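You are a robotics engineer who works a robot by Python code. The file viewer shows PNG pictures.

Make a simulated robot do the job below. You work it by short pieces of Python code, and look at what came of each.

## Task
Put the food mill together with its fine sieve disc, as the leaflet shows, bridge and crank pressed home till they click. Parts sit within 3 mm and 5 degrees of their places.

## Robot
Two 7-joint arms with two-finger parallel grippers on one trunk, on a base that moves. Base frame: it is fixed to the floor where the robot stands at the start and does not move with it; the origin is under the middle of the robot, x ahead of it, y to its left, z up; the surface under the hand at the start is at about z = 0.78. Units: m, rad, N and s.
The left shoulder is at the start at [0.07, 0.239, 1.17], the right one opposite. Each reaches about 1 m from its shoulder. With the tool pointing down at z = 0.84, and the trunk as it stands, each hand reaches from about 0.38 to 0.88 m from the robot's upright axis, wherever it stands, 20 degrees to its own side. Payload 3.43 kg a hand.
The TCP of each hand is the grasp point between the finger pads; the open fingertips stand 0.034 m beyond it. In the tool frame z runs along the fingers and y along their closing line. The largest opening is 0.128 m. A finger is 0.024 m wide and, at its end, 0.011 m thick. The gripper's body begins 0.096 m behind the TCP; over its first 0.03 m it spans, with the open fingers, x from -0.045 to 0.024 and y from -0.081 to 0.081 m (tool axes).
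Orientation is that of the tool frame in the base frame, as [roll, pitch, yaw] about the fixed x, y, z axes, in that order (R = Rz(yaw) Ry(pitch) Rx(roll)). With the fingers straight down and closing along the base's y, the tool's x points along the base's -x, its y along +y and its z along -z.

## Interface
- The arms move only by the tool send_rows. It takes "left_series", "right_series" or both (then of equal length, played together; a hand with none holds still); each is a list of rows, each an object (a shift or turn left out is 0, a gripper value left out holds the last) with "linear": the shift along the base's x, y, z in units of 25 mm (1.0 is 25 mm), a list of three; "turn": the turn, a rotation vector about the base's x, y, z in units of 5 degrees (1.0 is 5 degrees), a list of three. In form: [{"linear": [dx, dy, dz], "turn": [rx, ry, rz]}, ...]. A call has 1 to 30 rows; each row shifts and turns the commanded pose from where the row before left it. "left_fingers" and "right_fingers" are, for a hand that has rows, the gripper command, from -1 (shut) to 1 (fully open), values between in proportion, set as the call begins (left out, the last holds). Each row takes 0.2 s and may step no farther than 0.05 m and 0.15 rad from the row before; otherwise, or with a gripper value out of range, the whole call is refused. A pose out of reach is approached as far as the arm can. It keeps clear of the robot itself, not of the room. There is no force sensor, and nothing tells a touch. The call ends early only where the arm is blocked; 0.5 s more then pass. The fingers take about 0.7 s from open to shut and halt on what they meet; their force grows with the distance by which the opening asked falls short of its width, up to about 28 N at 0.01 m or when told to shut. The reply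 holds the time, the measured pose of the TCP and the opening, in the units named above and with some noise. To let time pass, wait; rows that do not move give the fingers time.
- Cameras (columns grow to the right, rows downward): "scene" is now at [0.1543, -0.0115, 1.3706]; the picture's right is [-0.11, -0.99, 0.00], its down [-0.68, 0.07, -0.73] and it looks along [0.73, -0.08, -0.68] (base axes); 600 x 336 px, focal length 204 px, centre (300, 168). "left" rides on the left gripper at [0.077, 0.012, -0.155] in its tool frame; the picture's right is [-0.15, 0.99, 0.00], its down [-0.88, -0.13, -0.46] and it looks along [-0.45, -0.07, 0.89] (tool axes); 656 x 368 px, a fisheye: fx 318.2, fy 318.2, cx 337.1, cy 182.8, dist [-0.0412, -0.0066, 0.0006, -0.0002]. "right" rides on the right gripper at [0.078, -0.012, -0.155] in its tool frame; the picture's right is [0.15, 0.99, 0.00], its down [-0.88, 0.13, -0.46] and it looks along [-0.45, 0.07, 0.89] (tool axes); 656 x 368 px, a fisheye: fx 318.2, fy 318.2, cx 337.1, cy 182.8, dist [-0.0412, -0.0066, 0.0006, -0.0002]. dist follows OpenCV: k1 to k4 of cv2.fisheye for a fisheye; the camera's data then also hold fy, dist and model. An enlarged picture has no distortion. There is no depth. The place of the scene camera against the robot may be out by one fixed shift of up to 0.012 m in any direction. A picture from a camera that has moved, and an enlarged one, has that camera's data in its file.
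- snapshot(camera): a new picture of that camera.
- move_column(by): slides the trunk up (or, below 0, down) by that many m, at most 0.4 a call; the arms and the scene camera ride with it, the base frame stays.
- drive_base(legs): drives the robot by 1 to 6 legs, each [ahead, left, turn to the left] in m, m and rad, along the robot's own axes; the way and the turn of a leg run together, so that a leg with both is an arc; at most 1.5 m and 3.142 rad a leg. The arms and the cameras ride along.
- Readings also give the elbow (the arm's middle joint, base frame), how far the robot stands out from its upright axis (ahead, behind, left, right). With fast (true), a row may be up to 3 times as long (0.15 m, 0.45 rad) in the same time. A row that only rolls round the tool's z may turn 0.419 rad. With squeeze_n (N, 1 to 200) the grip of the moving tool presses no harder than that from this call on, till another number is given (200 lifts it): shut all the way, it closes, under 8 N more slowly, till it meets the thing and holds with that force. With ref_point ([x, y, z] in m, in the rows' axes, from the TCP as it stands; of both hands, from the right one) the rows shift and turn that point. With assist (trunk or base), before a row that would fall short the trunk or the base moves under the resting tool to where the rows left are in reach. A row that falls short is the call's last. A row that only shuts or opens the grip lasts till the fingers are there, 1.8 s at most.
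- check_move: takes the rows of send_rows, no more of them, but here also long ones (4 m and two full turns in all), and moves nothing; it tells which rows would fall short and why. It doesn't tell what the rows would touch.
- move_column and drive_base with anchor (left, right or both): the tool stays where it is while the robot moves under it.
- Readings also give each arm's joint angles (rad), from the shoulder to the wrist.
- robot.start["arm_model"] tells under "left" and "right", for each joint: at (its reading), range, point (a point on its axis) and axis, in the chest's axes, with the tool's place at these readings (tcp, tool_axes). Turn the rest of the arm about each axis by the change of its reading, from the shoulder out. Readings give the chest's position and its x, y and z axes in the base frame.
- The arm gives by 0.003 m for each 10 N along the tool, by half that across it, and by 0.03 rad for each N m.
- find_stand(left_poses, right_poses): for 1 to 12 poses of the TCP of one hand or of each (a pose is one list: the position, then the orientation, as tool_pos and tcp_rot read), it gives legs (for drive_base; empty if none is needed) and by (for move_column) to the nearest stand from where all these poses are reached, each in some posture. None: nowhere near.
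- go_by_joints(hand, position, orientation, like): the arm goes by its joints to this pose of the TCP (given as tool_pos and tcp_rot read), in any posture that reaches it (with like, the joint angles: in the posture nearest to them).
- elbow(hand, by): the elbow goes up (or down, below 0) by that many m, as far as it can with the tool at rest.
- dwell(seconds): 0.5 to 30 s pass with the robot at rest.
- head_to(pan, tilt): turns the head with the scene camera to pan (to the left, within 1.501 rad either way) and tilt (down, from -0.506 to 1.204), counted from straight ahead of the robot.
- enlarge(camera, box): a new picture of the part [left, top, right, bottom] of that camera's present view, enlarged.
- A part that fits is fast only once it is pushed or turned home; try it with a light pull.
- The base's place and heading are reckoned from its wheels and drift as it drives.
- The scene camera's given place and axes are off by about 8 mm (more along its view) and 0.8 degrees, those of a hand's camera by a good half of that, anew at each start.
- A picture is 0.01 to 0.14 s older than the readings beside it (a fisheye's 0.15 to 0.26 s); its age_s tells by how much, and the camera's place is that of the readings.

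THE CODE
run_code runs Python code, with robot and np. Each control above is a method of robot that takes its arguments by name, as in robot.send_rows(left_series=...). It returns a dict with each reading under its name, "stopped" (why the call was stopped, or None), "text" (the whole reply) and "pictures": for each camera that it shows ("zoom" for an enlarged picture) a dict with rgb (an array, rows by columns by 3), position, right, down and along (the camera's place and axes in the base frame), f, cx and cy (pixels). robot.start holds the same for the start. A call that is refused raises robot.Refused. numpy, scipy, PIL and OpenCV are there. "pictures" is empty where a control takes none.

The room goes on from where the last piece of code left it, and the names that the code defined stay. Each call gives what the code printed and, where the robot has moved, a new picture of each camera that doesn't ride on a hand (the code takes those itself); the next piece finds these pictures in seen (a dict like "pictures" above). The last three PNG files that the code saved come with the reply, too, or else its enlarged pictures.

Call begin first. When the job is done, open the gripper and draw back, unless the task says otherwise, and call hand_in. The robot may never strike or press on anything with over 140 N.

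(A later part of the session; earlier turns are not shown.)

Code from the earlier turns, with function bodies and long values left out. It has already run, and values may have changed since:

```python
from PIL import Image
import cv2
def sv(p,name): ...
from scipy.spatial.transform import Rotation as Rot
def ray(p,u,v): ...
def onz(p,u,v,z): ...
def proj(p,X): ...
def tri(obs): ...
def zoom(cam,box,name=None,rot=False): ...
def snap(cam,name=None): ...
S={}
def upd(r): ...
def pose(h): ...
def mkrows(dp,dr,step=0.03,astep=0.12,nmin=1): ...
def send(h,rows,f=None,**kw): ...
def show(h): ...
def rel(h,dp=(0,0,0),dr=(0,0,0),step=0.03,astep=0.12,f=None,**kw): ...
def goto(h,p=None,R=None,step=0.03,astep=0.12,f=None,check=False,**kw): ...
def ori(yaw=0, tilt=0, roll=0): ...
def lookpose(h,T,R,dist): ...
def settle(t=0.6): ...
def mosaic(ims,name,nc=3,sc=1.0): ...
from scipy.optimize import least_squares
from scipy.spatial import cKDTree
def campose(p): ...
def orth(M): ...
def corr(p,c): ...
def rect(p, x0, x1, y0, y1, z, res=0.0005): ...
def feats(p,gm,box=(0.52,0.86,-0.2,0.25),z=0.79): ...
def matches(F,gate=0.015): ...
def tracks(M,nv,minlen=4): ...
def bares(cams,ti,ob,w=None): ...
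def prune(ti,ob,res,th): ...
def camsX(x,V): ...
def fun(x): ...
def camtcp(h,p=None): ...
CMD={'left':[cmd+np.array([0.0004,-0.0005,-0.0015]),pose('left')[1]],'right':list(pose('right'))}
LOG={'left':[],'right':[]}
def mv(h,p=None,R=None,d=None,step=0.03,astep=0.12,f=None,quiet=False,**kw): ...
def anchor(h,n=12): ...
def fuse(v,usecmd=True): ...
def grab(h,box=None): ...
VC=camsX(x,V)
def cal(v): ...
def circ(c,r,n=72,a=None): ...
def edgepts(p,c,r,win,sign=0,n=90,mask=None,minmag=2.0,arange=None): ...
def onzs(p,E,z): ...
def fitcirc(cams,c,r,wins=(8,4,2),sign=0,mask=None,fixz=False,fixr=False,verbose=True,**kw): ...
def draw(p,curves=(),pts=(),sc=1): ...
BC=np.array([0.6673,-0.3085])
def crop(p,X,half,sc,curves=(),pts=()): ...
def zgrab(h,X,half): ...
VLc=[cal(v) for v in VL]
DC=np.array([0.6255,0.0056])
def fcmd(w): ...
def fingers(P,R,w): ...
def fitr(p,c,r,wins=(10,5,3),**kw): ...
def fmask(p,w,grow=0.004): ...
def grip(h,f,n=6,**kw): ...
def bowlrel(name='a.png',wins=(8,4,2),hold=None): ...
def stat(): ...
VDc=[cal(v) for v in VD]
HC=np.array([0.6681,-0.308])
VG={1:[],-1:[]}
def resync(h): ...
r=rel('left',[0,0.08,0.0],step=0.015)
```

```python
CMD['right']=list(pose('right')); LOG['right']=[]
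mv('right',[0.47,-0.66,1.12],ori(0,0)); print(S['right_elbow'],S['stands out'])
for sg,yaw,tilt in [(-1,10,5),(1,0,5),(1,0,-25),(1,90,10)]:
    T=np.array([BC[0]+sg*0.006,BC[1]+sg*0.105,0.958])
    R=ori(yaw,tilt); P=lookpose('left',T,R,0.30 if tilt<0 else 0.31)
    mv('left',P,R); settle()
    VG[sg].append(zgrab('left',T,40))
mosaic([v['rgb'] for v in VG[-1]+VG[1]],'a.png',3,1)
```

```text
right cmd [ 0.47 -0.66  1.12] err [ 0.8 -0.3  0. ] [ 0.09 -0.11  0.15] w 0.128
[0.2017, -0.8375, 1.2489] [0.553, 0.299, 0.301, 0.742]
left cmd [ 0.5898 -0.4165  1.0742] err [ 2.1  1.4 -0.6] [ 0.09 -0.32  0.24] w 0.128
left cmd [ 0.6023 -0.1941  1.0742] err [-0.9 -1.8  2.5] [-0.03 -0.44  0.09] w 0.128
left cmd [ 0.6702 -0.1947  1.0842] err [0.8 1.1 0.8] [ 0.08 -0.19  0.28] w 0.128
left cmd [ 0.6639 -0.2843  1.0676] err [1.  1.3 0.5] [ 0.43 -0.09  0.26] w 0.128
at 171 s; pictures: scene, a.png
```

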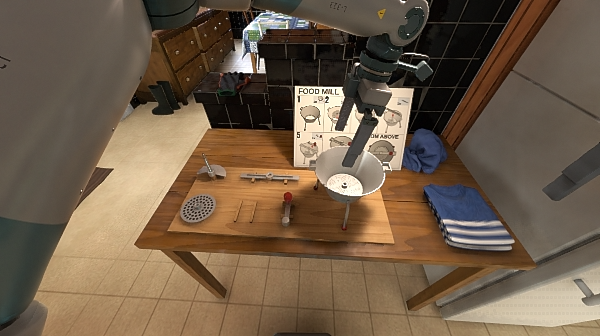

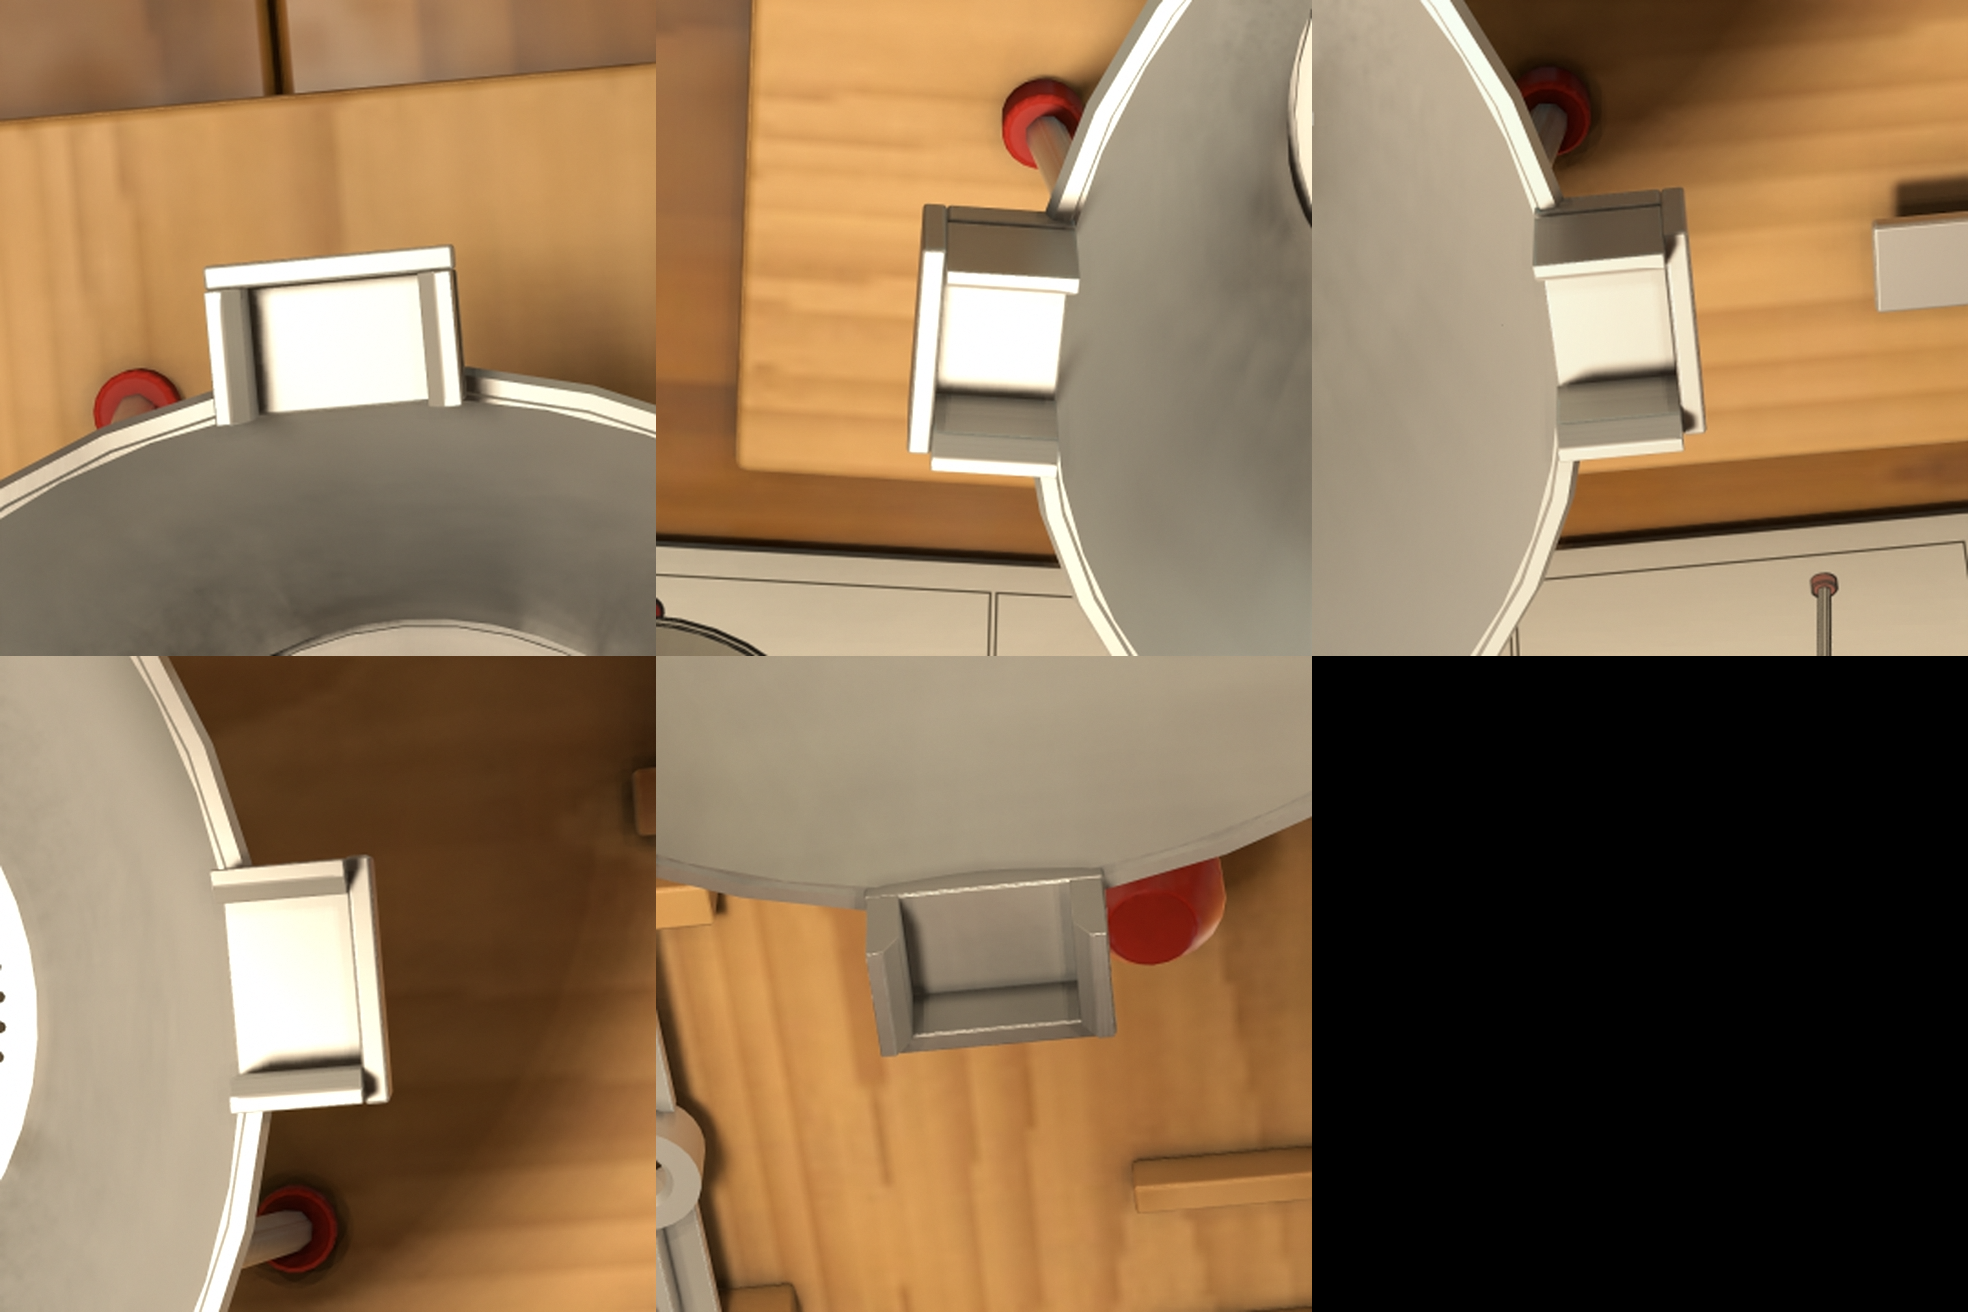

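```python
A_,B_=[cal(v) for v in VG[-1]]; C_,D_,E_=[cal(v) for v in VG[1]]
L={}
L['R end +x']=tri([(A_,205,268),(B_,252,451)])
L['R end -x']=tri([(A_,453,246),(B_,266,252)])
L['R in +x']=tri([(A_,217,424),(B_,401,477)])
L['R in -x']=tri([(A_,461,404),(B_,423,280)])
L['R floor +x']=tri([(A_,258,413),(B_,400,398)])
L['L end +x']=tri([(C_,392,430),(D_,390,444)])
L['L end -x']=tri([(C_,375,235),(D_,372,201)])
L['L in +x']=tri([(C_,248,461),(D_,231,456),(E_,211,298)])
L['L in -x']=tri([(C_,222,267),(D_,211,216),(E_,451,276)])
L['L floor +x']=tri([(C_,247,388),(D_,240,418),(E_,244,238)])
for k,v in L.items(): print(k,np.round(v[0],4),v[1])
Rm=np.mean([L[k][0] for k in ['R end +x','R end -x','R in +x','R in -x']],0); Lm=np.mean([L[k][0] for k in ['L end +x','L end -x','L in +x','L in -x']],0)
dd=Lm-Rm; BYAW=np.degrees(np.arctan2(dd[1],dd[0]))-90; print((Lm+Rm)/2,BYAW)
```

```text
R end +x [ 0.6751 -0.4218  0.9649] [0.2, 0.2]
R end -x [ 0.6456 -0.4202  0.9659] [0.3, 0.3]
R in +x [ 0.6758 -0.4033  0.9691] [0.0, 0.0]
R in -x [ 0.6472 -0.4017  0.9693] [0.1, 0.1]
R floor +x [ 0.6723 -0.4031  0.9565] [0.1, 0.1]
L end +x [ 0.6882 -0.1967  0.9627] [0.4, 0.4]
L end -x [ 0.659  -0.1948  0.9634] [0.4, 0.4]
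L in +x [ 0.6866 -0.2154  0.9669] [0.4, 0.4, 0.5]
L in -x [ 0.6579 -0.2138  0.9669] [0.4, 0.4, 0.7]
L floor +x [ 0.6829 -0.2151  0.9551] [0.7, 0.5, 0.9]
[ 0.66693089 -0.3084807   0.96614286] -3.3310663595466394
at 171 s; pictures: none, as the robot has not moved
```

```python
BL=np.array([0.7695,0.1528])
cs=[circ([*BL,0.8345],0.013),circ([*BL,0.8175],0.013),circ([*BL,0.793],0.010),circ([*BL,0.8985],0.006)]
mosaic([crop(p,[*BL,0.85],220,1.5,cs) for p in VLc],'a.png',2)
```

```text
at 171 s; pictures: a.png
```

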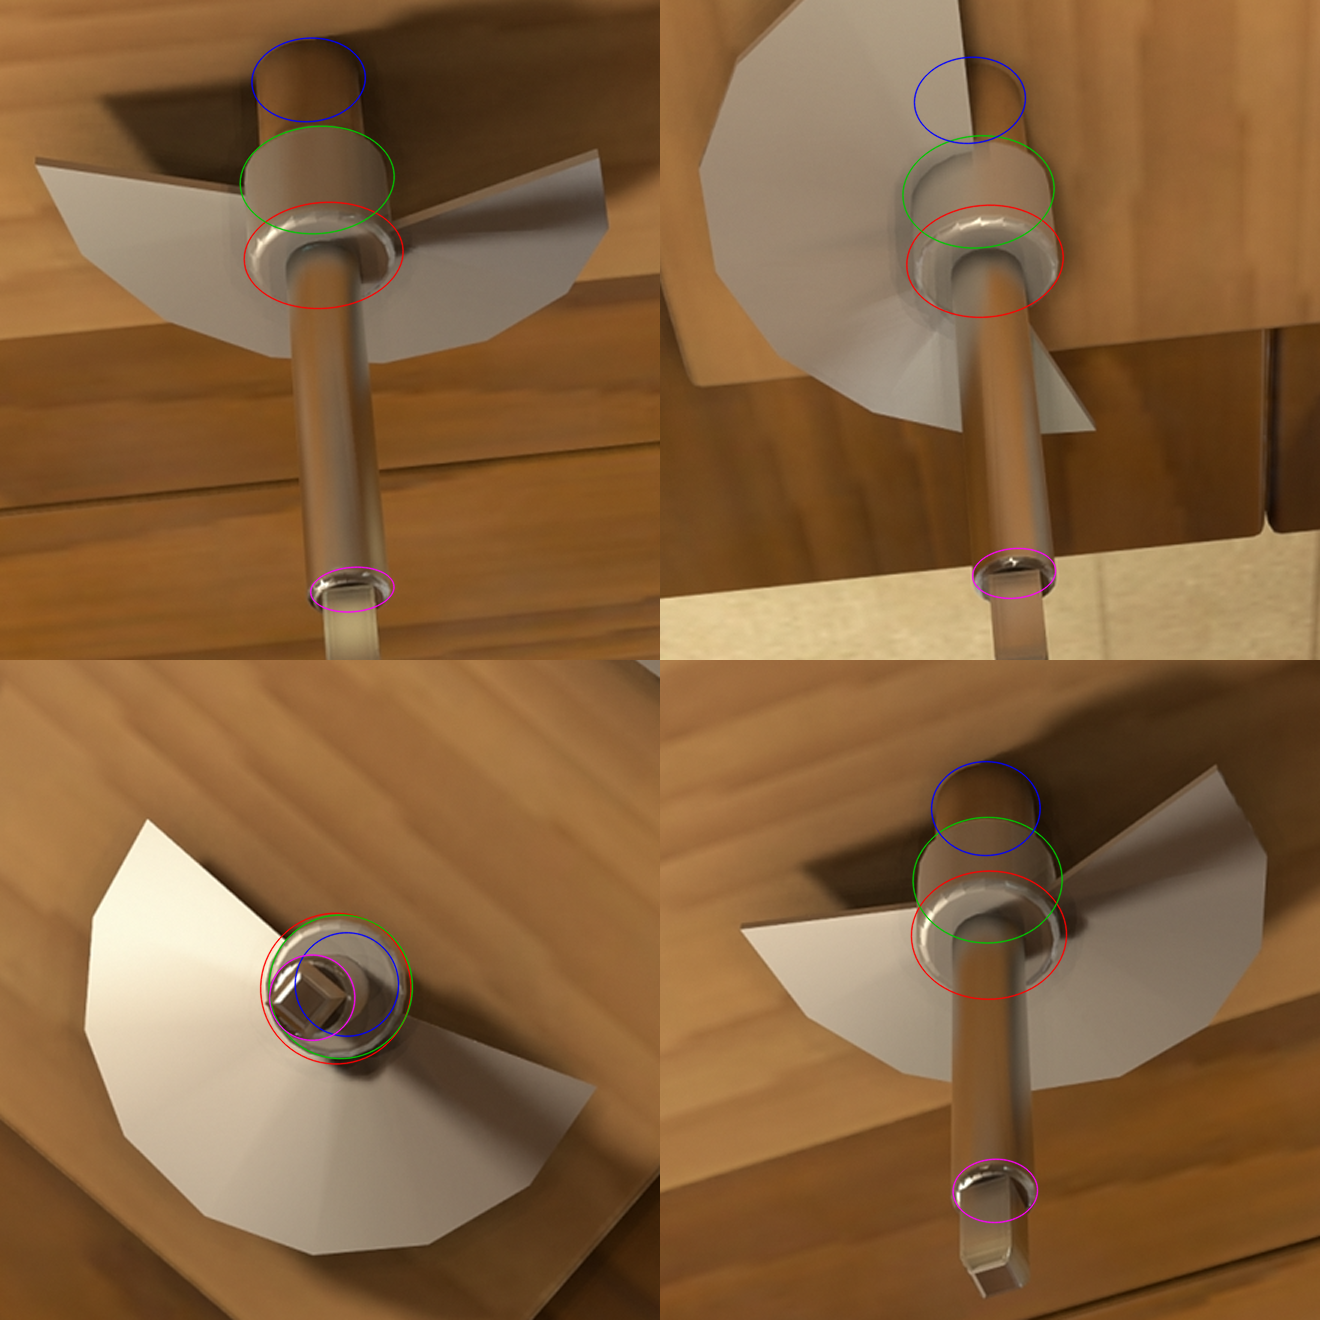

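```python
mv('left',[0.70,-0.05,1.07],ori(0,0))
mv('left',[BL[0],BL[1],1.0],f=fcmd(0.04))
mv('left',[BL[0],BL[1],0.96],step=0.015)
anchor('left')
mv('left',[BL[0],BL[1],0.92],step=0.01); settle()
def blademodel(c=(0,0,0),yaw=0):
    a=np.radians(-93.6+yaw+25*np.arange(9)); fan=np.stack([BL[0]+0.0478*np.cos(a),BL[1]+0.0478*np.sin(a),np.linspace(0.8063,0.8345,9)],1)
    return [x+np.asarray(c) for x in [fan,circ([*BL,0.8168],0.012),circ([*BL,0.834],0.012),circ([*BL,0.8985],0.006)]]
v=grab('left',[237,70,437,270]); p=cal(v)
Image.fromarray(draw(p,blademodel(),[[*BL,0.916]],sc=1.5)).save('a.png'); print(p['fp'])
```

```text
left cmd [ 0.7  -0.05  1.07] err [2.2 0.1 0.6] [-0.32 -0.17  0.21] w 0.128
left cmd [0.7695 0.1528 1.    ] err [-1.2 -2.7 -0.3] [-0.15 -0.11 -0.03] w 0.0399
left cmd [0.7695 0.1528 0.96  ] err [ 0.6 -2.2 -0.5] [-0.15 -0.11  0.03] w 0.0399
anchor 7 [ 0.67 -0.39  0.43] [-0.01 -0.21  0.15] sd [1.24 1.68 0.99]
left cmd [0.7695 0.1528 0.92  ] err [-0.7  0.7  0.6] [-0.14  0.09 -0.19] w 0.0399
[0.76913284 0.1523217  0.91970019]
at 180 s; pictures: scene, a.png
```

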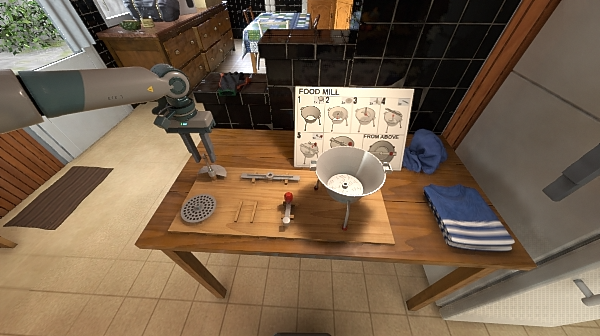

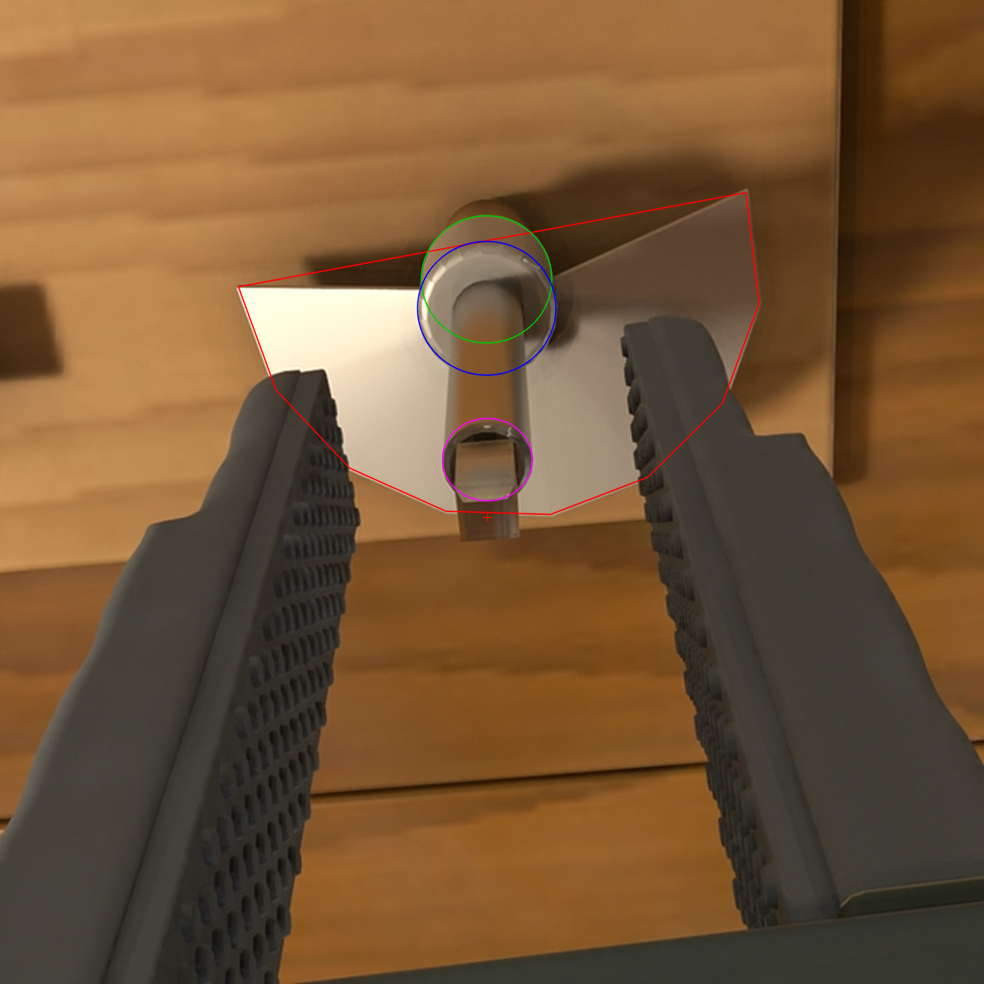

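```python
mv('left',d=[0.0002,0,-0.032],step=0.008); settle(0.5)
v0=grab('left',[217,40,457,280]); p0=cal(v0); print(p0['fp'])
grip('left',-1,8,squeeze_n=12)
grip('left',-1,3,squeeze_n=28)
v1=grab('left',[217,40,457,280]); p1=cal(v1); print(p1['fp'])
mv('left',d=[0,0,0.012],step=0.003)
mv('left',d=[0,0,0.028],step=0.006); settle(0.5)
v2=grab('left',[217,40,457,280]); p2=cal(v2); print(p2['fp'])
mosaic([draw(p0,blademodel()),draw(p1,blademodel()),draw(p2,blademodel(p2['fp']-p1['fp']))],'a.png',3)
u=proj(snap('scene'),[*BL,0.87]); zoom('scene',[u[0]-50,u[1]-28,u[0]+50,u[1]+28],'b.png');
```

```text
left cmd [0.7697 0.1528 0.888 ] err [ 0.7 -0.1 -1.2] [-0.14  0.09 -0.19] w 0.0399
[0.76961246 0.15232472 0.88735868]
width 0.012
width 0.0112
[0.76943415 0.15275902 0.88797106]
left cmd [0.7697 0.1528 0.9   ] err [-0.6 -0.6 -0.4] [-0.03 -0.08 -0.12] w 0.0112
left cmd [0.7697 0.1528 0.928 ] err [ 1.6 -0.1 -1.7] [-0.14 -0.14 -0.12] w 0.0112
[0.77038881 0.15227106 0.92733328]
at 189 s; pictures: scene, a.png, b.png
```

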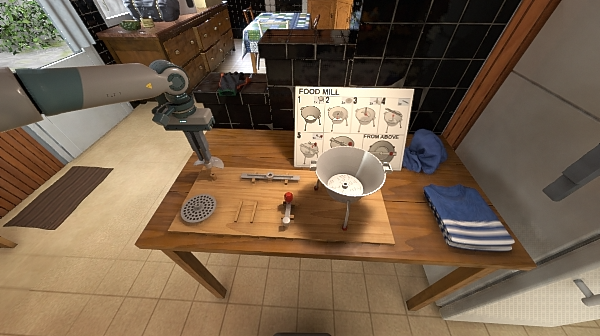

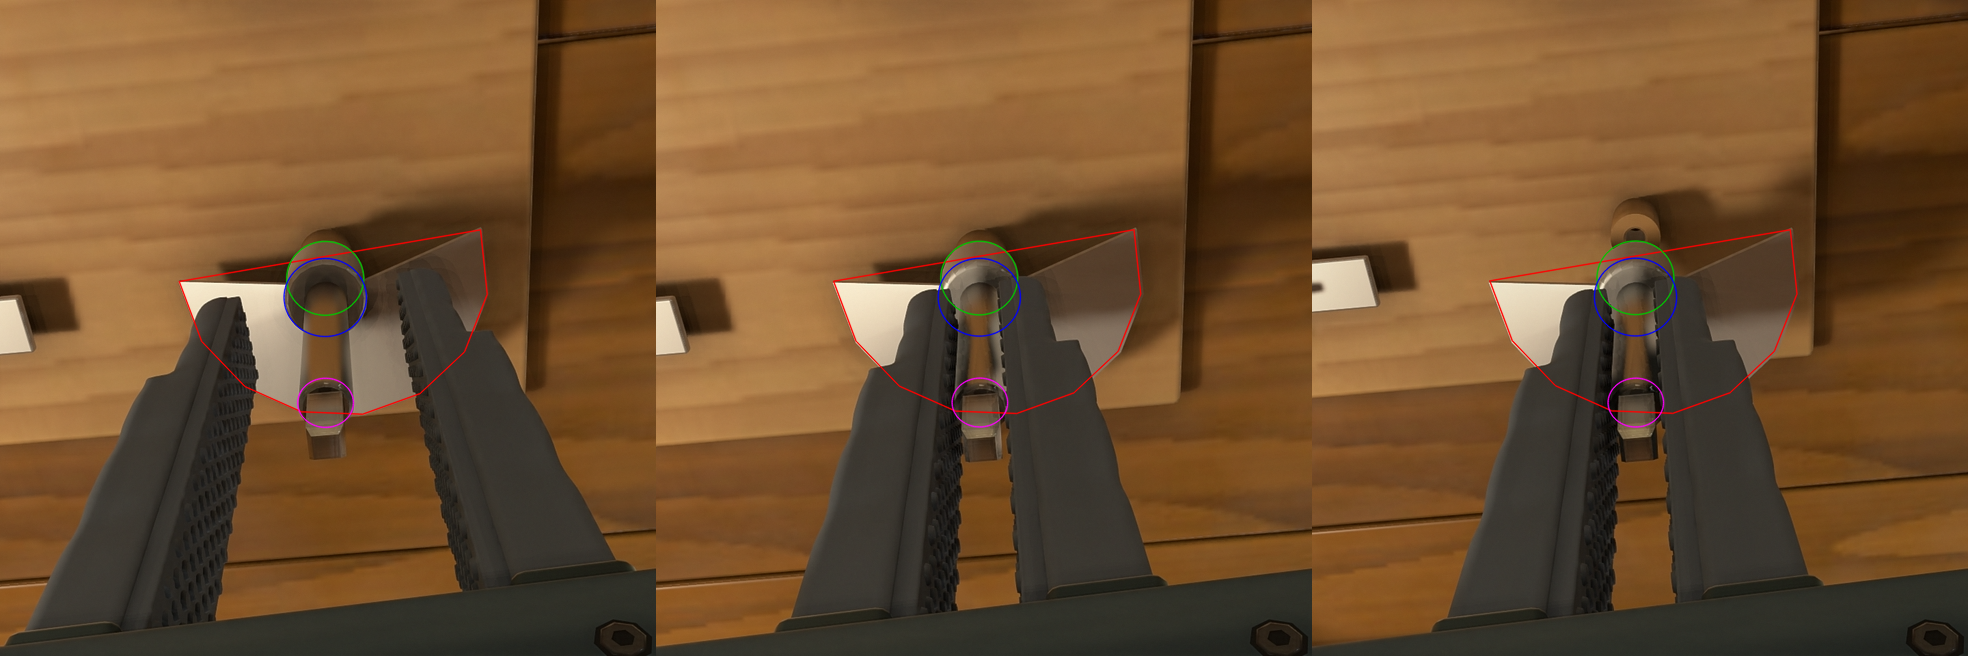

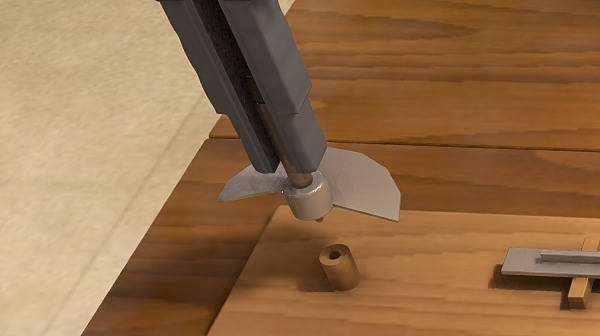

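```python
BREL=np.array([BL[0],BL[1],0])-np.mean([p0['fp'],p1['fp']],0); print(BREL)
mv('left',[BL[0]-0.02,BL[1],1.09],step=0.025)
mv('left',[HC[0],HC[1]-0.0003,1.09],ori(0.2,0),step=0.025)
mv('left',[HC[0],HC[1]-0.0003,0.99],step=0.015); settle()
def bladeview(name='a.png'):
    v=grab('left',[237,50,437,250]); p=cal(v); m=fmask(p,S['left_grip_width'])
    bm=blademodel(p['fp']+BREL-[*BL,0])
    cv2.fillPoly(m,[np.round(proj(p,bm[0])).astype(np.int32)],0); m=cv2.erode(m,np.ones((7,7),np.uint8))
    q=fitr(p,[*HC,0.870],0.0545,mask=m,wins=(6,3,2),n=120)
    print('disc rel',np.round((q[:3]-p['fp'])*1000,1),'fp',np.round(p['fp'],4))
    Image.fromarray(draw(p,bm+[circ(q[:3],q[3]),circ(q[:3]+[0,0,0.0135],0.009)],sc=1.5)).save(name)
    return p,q
p,q=bladeview()
u=proj(snap('scene'),[*HC,0.91]); zoom('scene',[u[0]-50,u[1]-28,u[0]+50,u[1]+28],'b.png');
```

```text
[-2.33049158e-05  2.58129401e-04 -8.87664870e-01]
left cmd [0.7495 0.1528 1.09  ] err [ 0.5  0.1 -1.7] [-0.14 -0.14 -0.12] w 0.0112
left cmd [ 0.6681 -0.3083  1.09  ] err [ 0.2 -1.2 -1.3] [-0.26 -0.17 -0.11] w 0.0112
left cmd [ 0.6681 -0.3083  0.99  ] err [-0.3 -1.2 -0.9] [-0.26 -0.17 -0.11] w 0.0112
[ 0.667  -0.3081  0.8776  0.0545] med res mm [0.18]
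disc rel [  -0.7    1.  -111.6] fp [ 0.6676 -0.3092  0.9892]
at 198 s; pictures: scene, a.png, b.png
```

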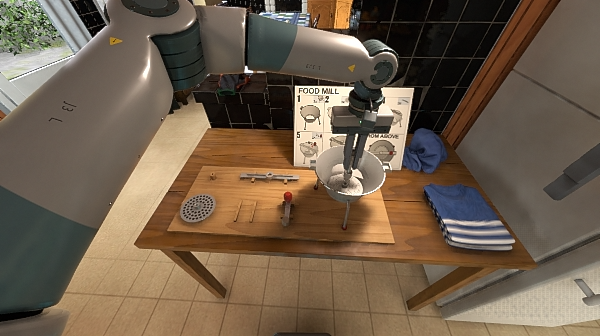

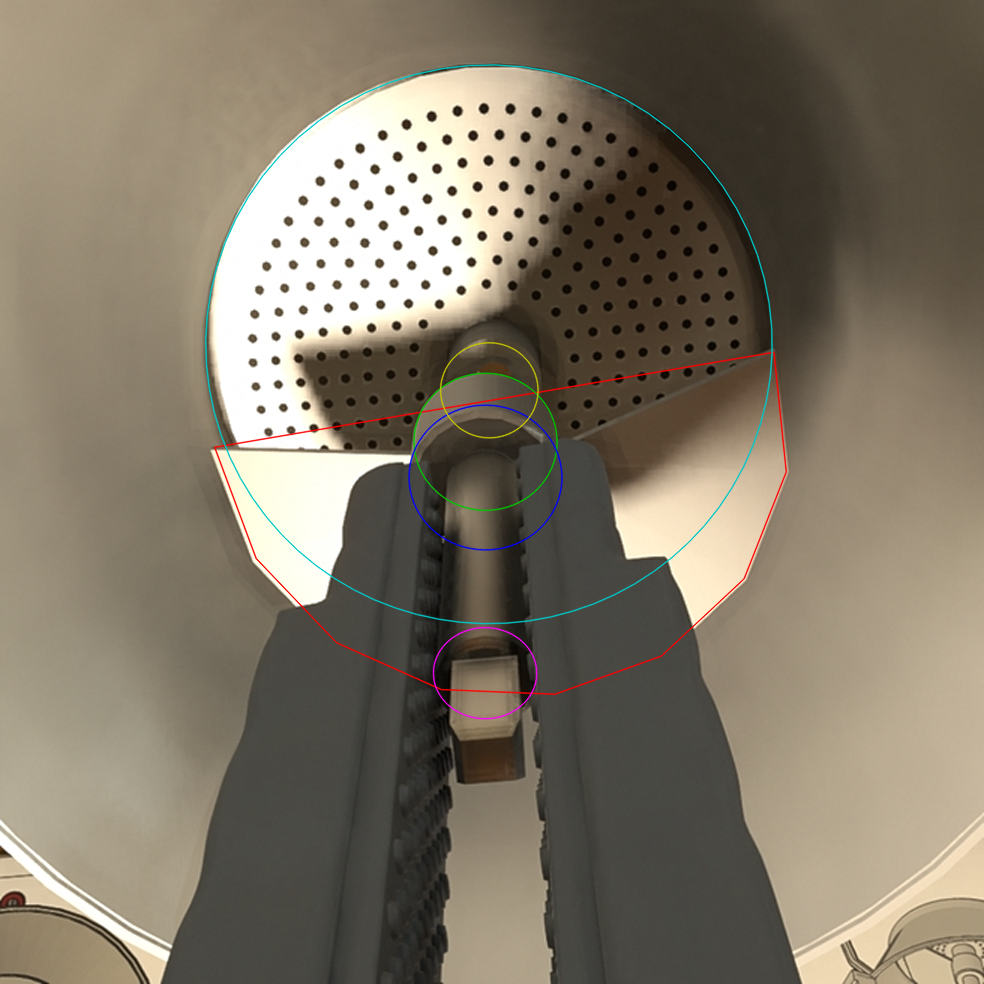

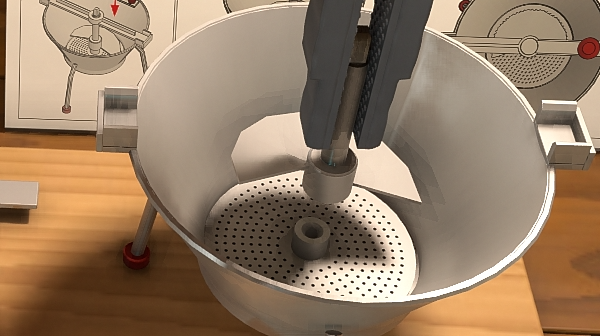

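```python
def dots(p,c,rmax=0.05,rmin=0.012):
    g=cv2.cvtColor(np.asarray(p['rgb']).astype(np.uint8),cv2.COLOR_RGB2GRAY).astype(np.float32)+8
    rp=np.linalg.norm(proj(p,np.asarray(c)+[0,0.0009,0])-proj(p,c)); k=int(rp*4)|1; k=max(k,5)
    bg=cv2.morphologyEx(g,cv2.MORPH_CLOSE,cv2.getStructuringElement(cv2.MORPH_ELLIPSE,(k,k)))
    d=1-g/bg; n,lab,st,ce=cv2.connectedComponentsWithStats((d>0.3).astype(np.uint8))
    out=[]
    for i in range(1,n):
        if not(0.4*np.pi*rp**2<st[i,4]<2.5*np.pi*rp**2+4) or max(st[i,2:4])>3.5*rp+2: continue
        W=onz(p,*ce[i],c[2]); r=np.linalg.norm(W[:2]-c[:2])
        if rmin<r<rmax:
            yy,xx=np.nonzero(lab==i); w=d[yy,xx]; out.append([(xx*w).sum()/w.sum(),(yy*w).sum()/w.sum()])
    return np.array(out)
U=dots(VDc[0],np.array([*HC,0.870])); W=onzs(VDc[0],U,0.870); print(len(U),W.mean(0))
DM=W-W.mean(0); rr=np.sort(np.linalg.norm(DM[:,:2],axis=1)); print(np.round(rr[::12]*1000,2))
U=dots(VC[9],np.array([*DC,0.8056])); W=onzs(VC[9],U,0.8056); print(len(U),W.mean(0),np.round(np.sort(np.linalg.norm((W-W.mean(0))[:,:2],axis=1))[::12]*1000,2))
DT=cKDTree(DM[:,:2])
def discfit(p,c0,verbose=True):
    U=dots(p,np.asarray(c0)); q=np.r_[c0,0.]
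    def mod(q): return Rot.from_rotvec([0,0,q[3]]).apply(DM)+q[:3]
    for th in [0.002,0.0015,0.001,0.0006]:
        W=onzs(p,U,q[2]); d,j=cKDTree(mod(q)[:,:2]).query(W[:,:2]); k=d<th
        s=least_squares(lambda q:(proj(p,mod(q)[j[k]])-U[k]).ravel(),q,loss='soft_l1',x_scale=[.001,.001,.001,.01]); q=s.x
    if verbose: print('dots',k.sum(),'/',len(U),'rms px',round(float(np.std(s.fun)),2),'c',np.round(q[:3],4),'rot',round(np.degrees(q[3]),2),'rel',np.round((q[:3]-p['fp'])*1000,2))
    return q
for pp in VDc+[p]: q=discfit(pp,[*HC,0.870])
```

```text
328 [ 0.66818918 -0.30806147  0.87      ]
[15.98 16.07 20.54 20.61 25.02 25.07 25.14 29.56 29.61 29.65 34.06 34.11
 34.14 34.18 38.58 38.62 38.64 38.69 43.09 43.11 43.14 43.18 43.22 47.61
 47.64 47.65 47.68 47.73]
328 [0.62543469 0.00562226 0.8056    ] [15.89 16.01 20.46 20.5  24.97 24.99 25.02 29.47 29.49 29.52 33.96 33.98
 34.   34.02 38.47 38.49 38.5  38.53 42.94 42.97 42.99 43.   43.04 47.46
 47.47 47.49 47.49 47.52]
dots 328 / 328 rms px 0.0 c [ 0.6682 -0.3081  0.87  ] rot 0.0 rel [  14.3   -10.11 -185.42]
dots 328 / 328 rms px 0.12 c [ 0.6683 -0.3076  0.87  ] rot -0.01 rel [  75.23   -8.96 -168.36]
dots 328 / 328 rms px 0.12 c [ 0.6676 -0.3081  0.8698] rot -0.06 rel [  12.21   74.51 -168.93]
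dots 328 / 328 rms px 0.12 c [ 0.6681 -0.3078  0.8693] rot 0.03 rel [  12.29   14.54 -186.96]
dots 203 / 210 rms px 0.2 c [ 0.6682 -0.3074  0.8702] rot 0.0 rel [   0.54    1.79 -118.95]
at 198 s; pictures: none, as the robot has not moved
```

```python
mv('left',d=[0.0005,0.0016,-0.017],step=0.005); settle(0.5)
def bv(name=None):
    v=grab('left',[237,50,437,250]); p=cal(v); q=discfit(p,[*HC,0.870])
    if name: Image.fromarray(draw(p,blademodel(p['fp']+BREL-[*BL,0])+[circ(q[:3]+[0,0,0.0135],0.009)],sc=1.5)).save(name)
    return p,q
p,q=bv('a.png')
u=proj(snap('scene'),[*HC,0.90]); zoom('scene',[u[0]-40,u[1]-22,u[0]+40,u[1]+22],'b.png');
```

```text
left cmd [ 0.6686 -0.3067  0.973 ] err [ 1.1  0.1 -1.6] [-0.26 -0.17 -0.11] w 0.0112
dots 190 / 194 rms px 0.22 c [ 0.668  -0.3071  0.8701] rot 0.05 rel [-7.2000e-01 -7.0000e-02 -1.0169e+02]
at 200 s; pictures: scene, a.png, b.png
```

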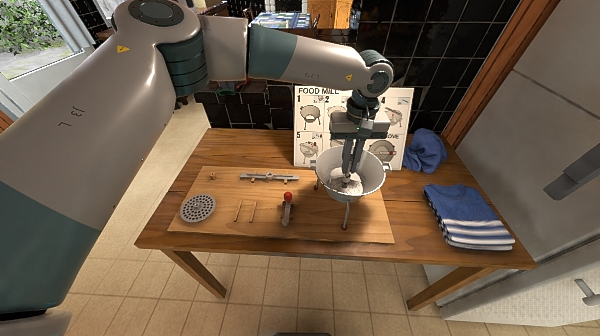

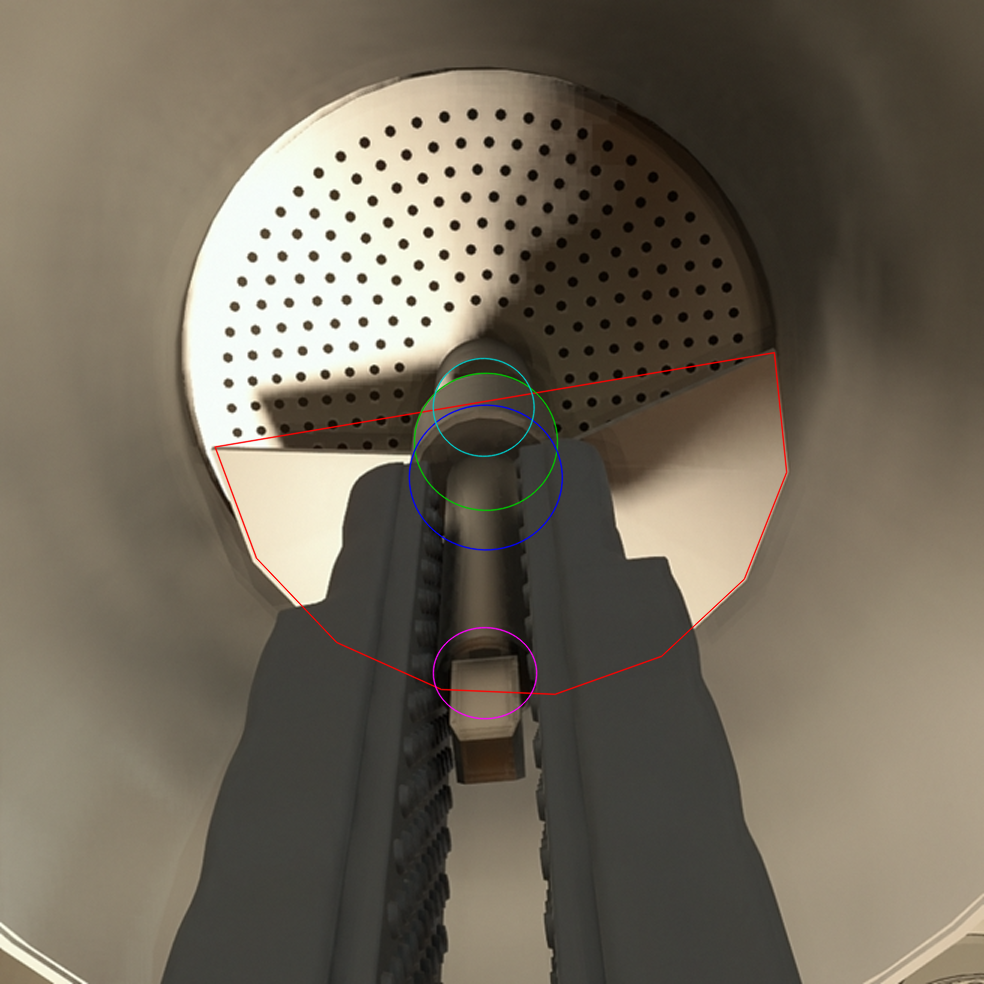

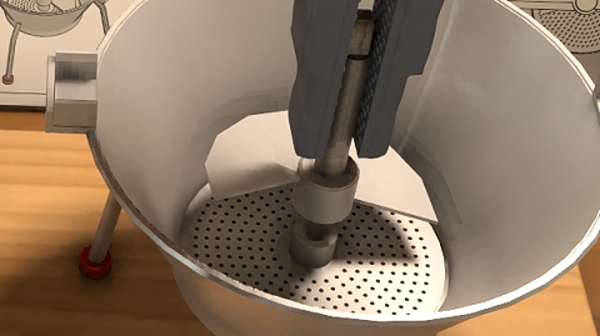

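```python
np.set_printoptions(suppress=True,linewidth=160)
for dx,dz in [(-0.0005,-0.006),(0,-0.004),(0,-0.004),(0,-0.003),(0,-0.002)]:
    mv('left',d=[dx,0,dz],step=0.002,quiet=True); settle(0.5)
    print('cmd z',round(CMD['left'][0][2],4),end=' '); p,q=bv('a.png')
    lag=(p['fp'][2]-q[2])-(CMD['left'][0][2]-0.8713)
    if lag>0.002: print('lag',lag); break
u=proj(snap('scene'),[*HC,0.90]); zoom('scene',[u[0]-40,u[1]-22,u[0]+40,u[1]+22],'b.png');
```

```text
cmd z 0.967 dots 179 / 184 rms px 0.23 c [ 0.6683 -0.307   0.8706] rot 0.02 rel [  0.53   0.1  -95.6 ]
cmd z 0.963 dots 175 / 179 rms px 0.25 c [ 0.6679 -0.3073  0.87  ] rot 0.08 rel [  0.35   0.81 -91.75]
cmd z 0.959 dots 169 / 170 rms px 0.22 c [ 0.6679 -0.3073  0.87  ] rot 0.08 rel [  0.04   0.76 -87.6 ]
cmd z 0.956 dots 164 / 168 rms px 0.23 c [ 0.6681 -0.3075  0.8706] rot 0.06 rel [ -0.13   0.02 -84.72]
cmd z 0.954 dots 164 / 166 rms px 0.25 c [ 0.6682 -0.3074  0.87  ] rot 0.05 rel [ -0.07   0.17 -84.38]
at 206 s; pictures: scene, a.png, b.png
```

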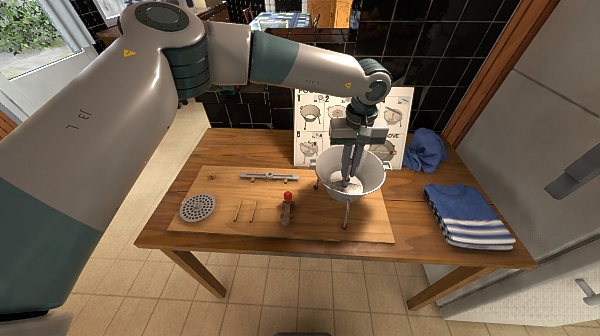

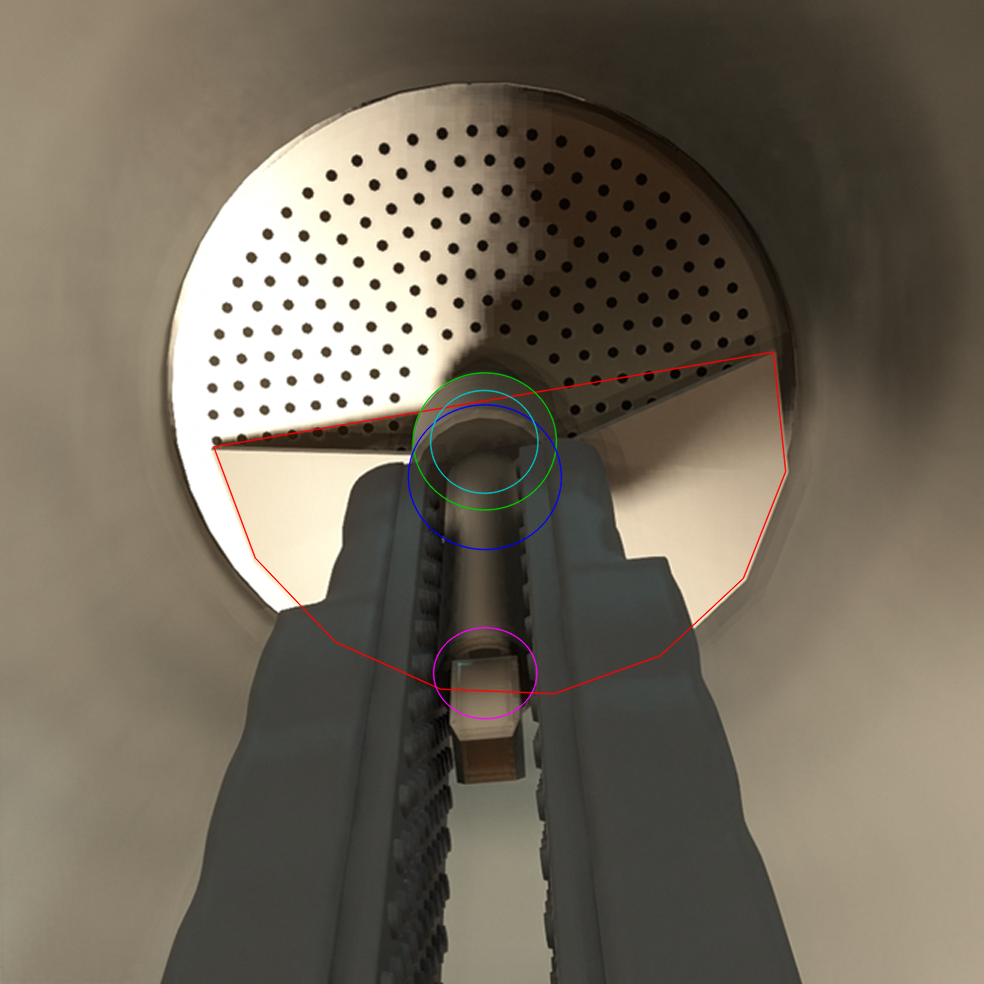

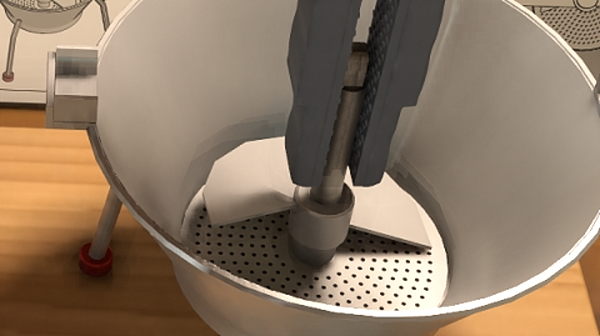

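```python
mv('left',d=[0,0,0.001],quiet=True)
grip('left',fcmd(0.02),4); grip('left',fcmd(0.04),3)
p,q=bv('b.png')
mv('left',d=[0,0,0.04],step=0.008)
mv('left',[HC[0],HC[1],1.09],step=0.015)
grip('left',1,4)
VS=[]
T=np.array([*HC,0.95])
for yaw,tilt,d in [(0,-25,0.32),(0,10,0.34),(90,10,0.34)]:
    R=ori(yaw,tilt); P=lookpose('left',T,R,d)
    mv('left',P,R); settle()
    VS.append(zgrab('left',[*HC,0.92],70))
VSc=[cal(v) for v in VS]
SH=np.array([*(HC-BL),0.0667])
qs=[discfit(p,[*HC,0.870]) for p in VSc]
mosaic([draw(p,blademodel(SH+q[:3]-[*HC,0.870]),[q[:3]+[0,0,0.1127]]) for p,q in zip(VSc,qs)],'a.png',3)
```

```text
width 0.0204
width 0.0401
dots 161 / 168 rms px 0.23 c [ 0.6681 -0.3075  0.8704] rot 0.11 rel [ -0.25   0.32 -84.25]
left cmd [ 0.6681 -0.3067  0.995 ] err [-0.9 -1.  -2.5] [-0.15 -0.17 -0.05] w 0.0401
left cmd [ 0.6681 -0.308   1.09  ] err [-0.6 -0.2 -0.8] [-0.15 -0.17 -0.05] w 0.0401
width 0.1279
left cmd [ 0.6645 -0.2979  1.0961] err [-0.9 -2.  -0.7] [-0.14 -0.19 -0.32] w 0.1279
left cmd [ 0.5695 -0.2965  1.0837] err [ 0.6  1.1 -1.8] [-0.26 -0.03 -0.07] w 0.1279
left cmd [ 0.6566 -0.4066  1.0837] err [-0.2 -1.3 -2.7] [ 0.26  0.15 -0.16] w 0.1279
dots 139 / 139 rms px 0.19 c [ 0.6683 -0.3076  0.8695] rot 0.07 rel [   4.36   -8.66 -226.23]
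dots 181 / 185 rms px 0.2 c [ 0.668  -0.3085  0.8691] rot 0.02 rel [  98.79  -12.16 -213.35]
dots 155 / 158 rms px 0.18 c [ 0.6682 -0.3071  0.8701] rot 0.04 rel [  11.75  100.71 -212.5 ]
at 224 s; pictures: scene, b.png, a.png
```

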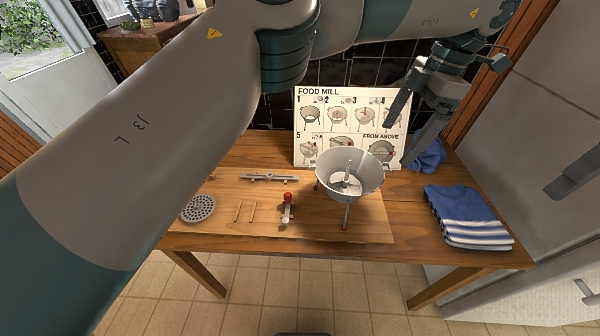

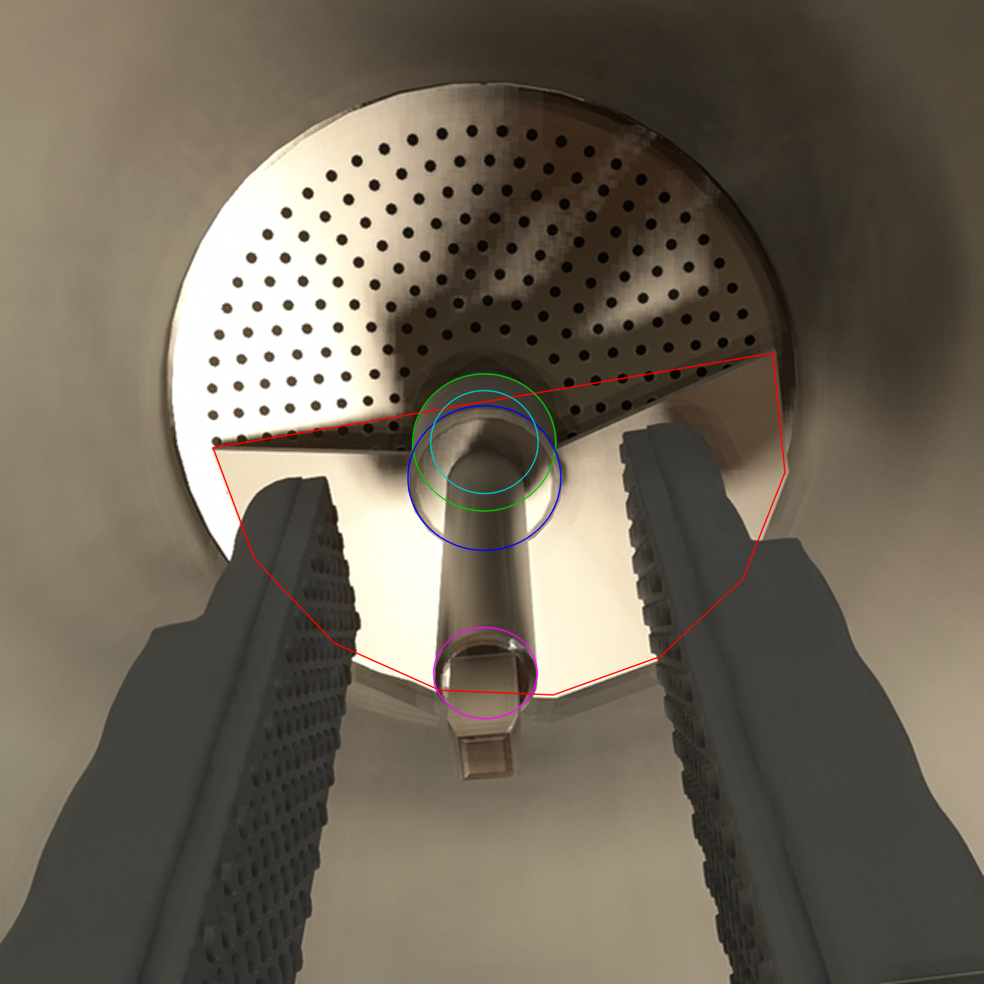

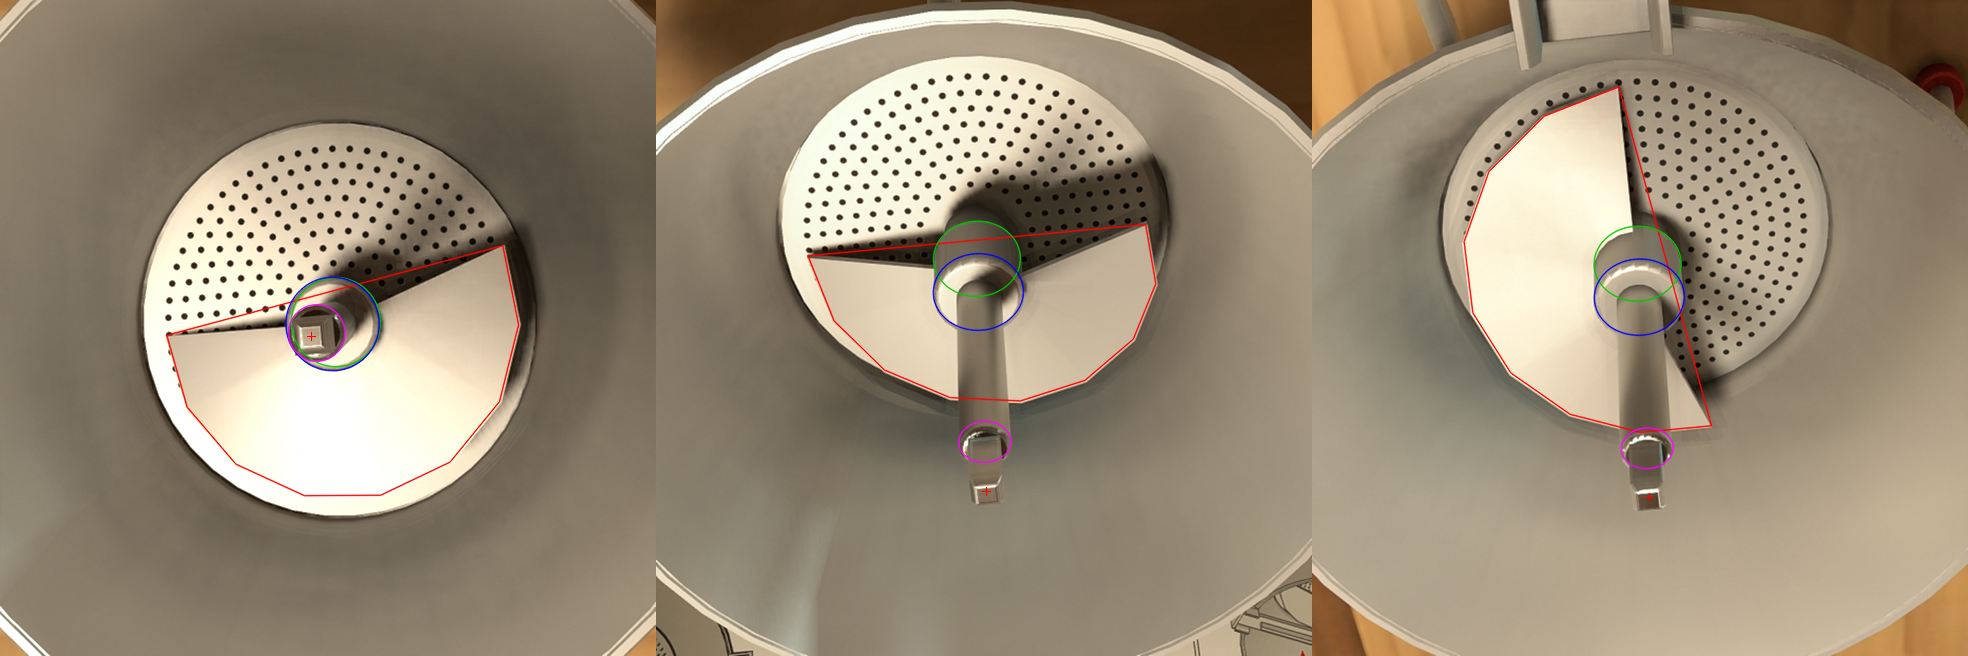

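```python
mv('left',[0.66,-0.25,1.10],ori(70,0))
mv('left',[0.68,-0.06,1.06],ori(45,0))
VR=[];VR2=[]
T=np.array([0.766,-0.058,0.808])
for yaw,tilt,d in [(90,-25,0.33),(90,-3,0.33),(0,-25,0.33),(0,22,0.34)]:
    R=ori(yaw,tilt); P=lookpose('left',T,R,d)
    mv('left',P,R); settle()
    VR.append(zgrab('left',T,120)); VR2.append(zgrab('left',T,35))
mosaic([v['rgb'] for v in VR],'a.png',2); mosaic([v['rgb'] for v in VR2],'b.png',2)
```

```text
left cmd [ 0.66 -0.25  1.1 ] err [ 0.6 -4.  -1.1] [ 0.11 -0.2   0.05] w 0.1279
left cmd [ 0.68 -0.06  1.06] err [ 0.4 -2.7 -0.1] [-0.02 -0.35  0.07] w 0.1279
left cmd [ 0.7552 -0.0619  0.9641] err [-1.7 -3.2  0.7] [0.19 0.24 0.05] w 0.1279
left cmd [ 0.7552 -0.1201  0.9513] err [ 0.3 -1.8 -2.7] [ 0.08 -0.09 -0.01] w 0.1279
left cmd [ 0.7621 -0.0472  0.9641] err [-0.  -2.6 -1.1] [ 0.13 -0.19 -0.03] w 0.1279
left cmd [ 0.6417 -0.0465  0.9183] err [ 0.9 -1.8 -1.9] [-0.19  0.17  0.24] w 0.1279
at 241 s; pictures: scene, a.png, b.png
```

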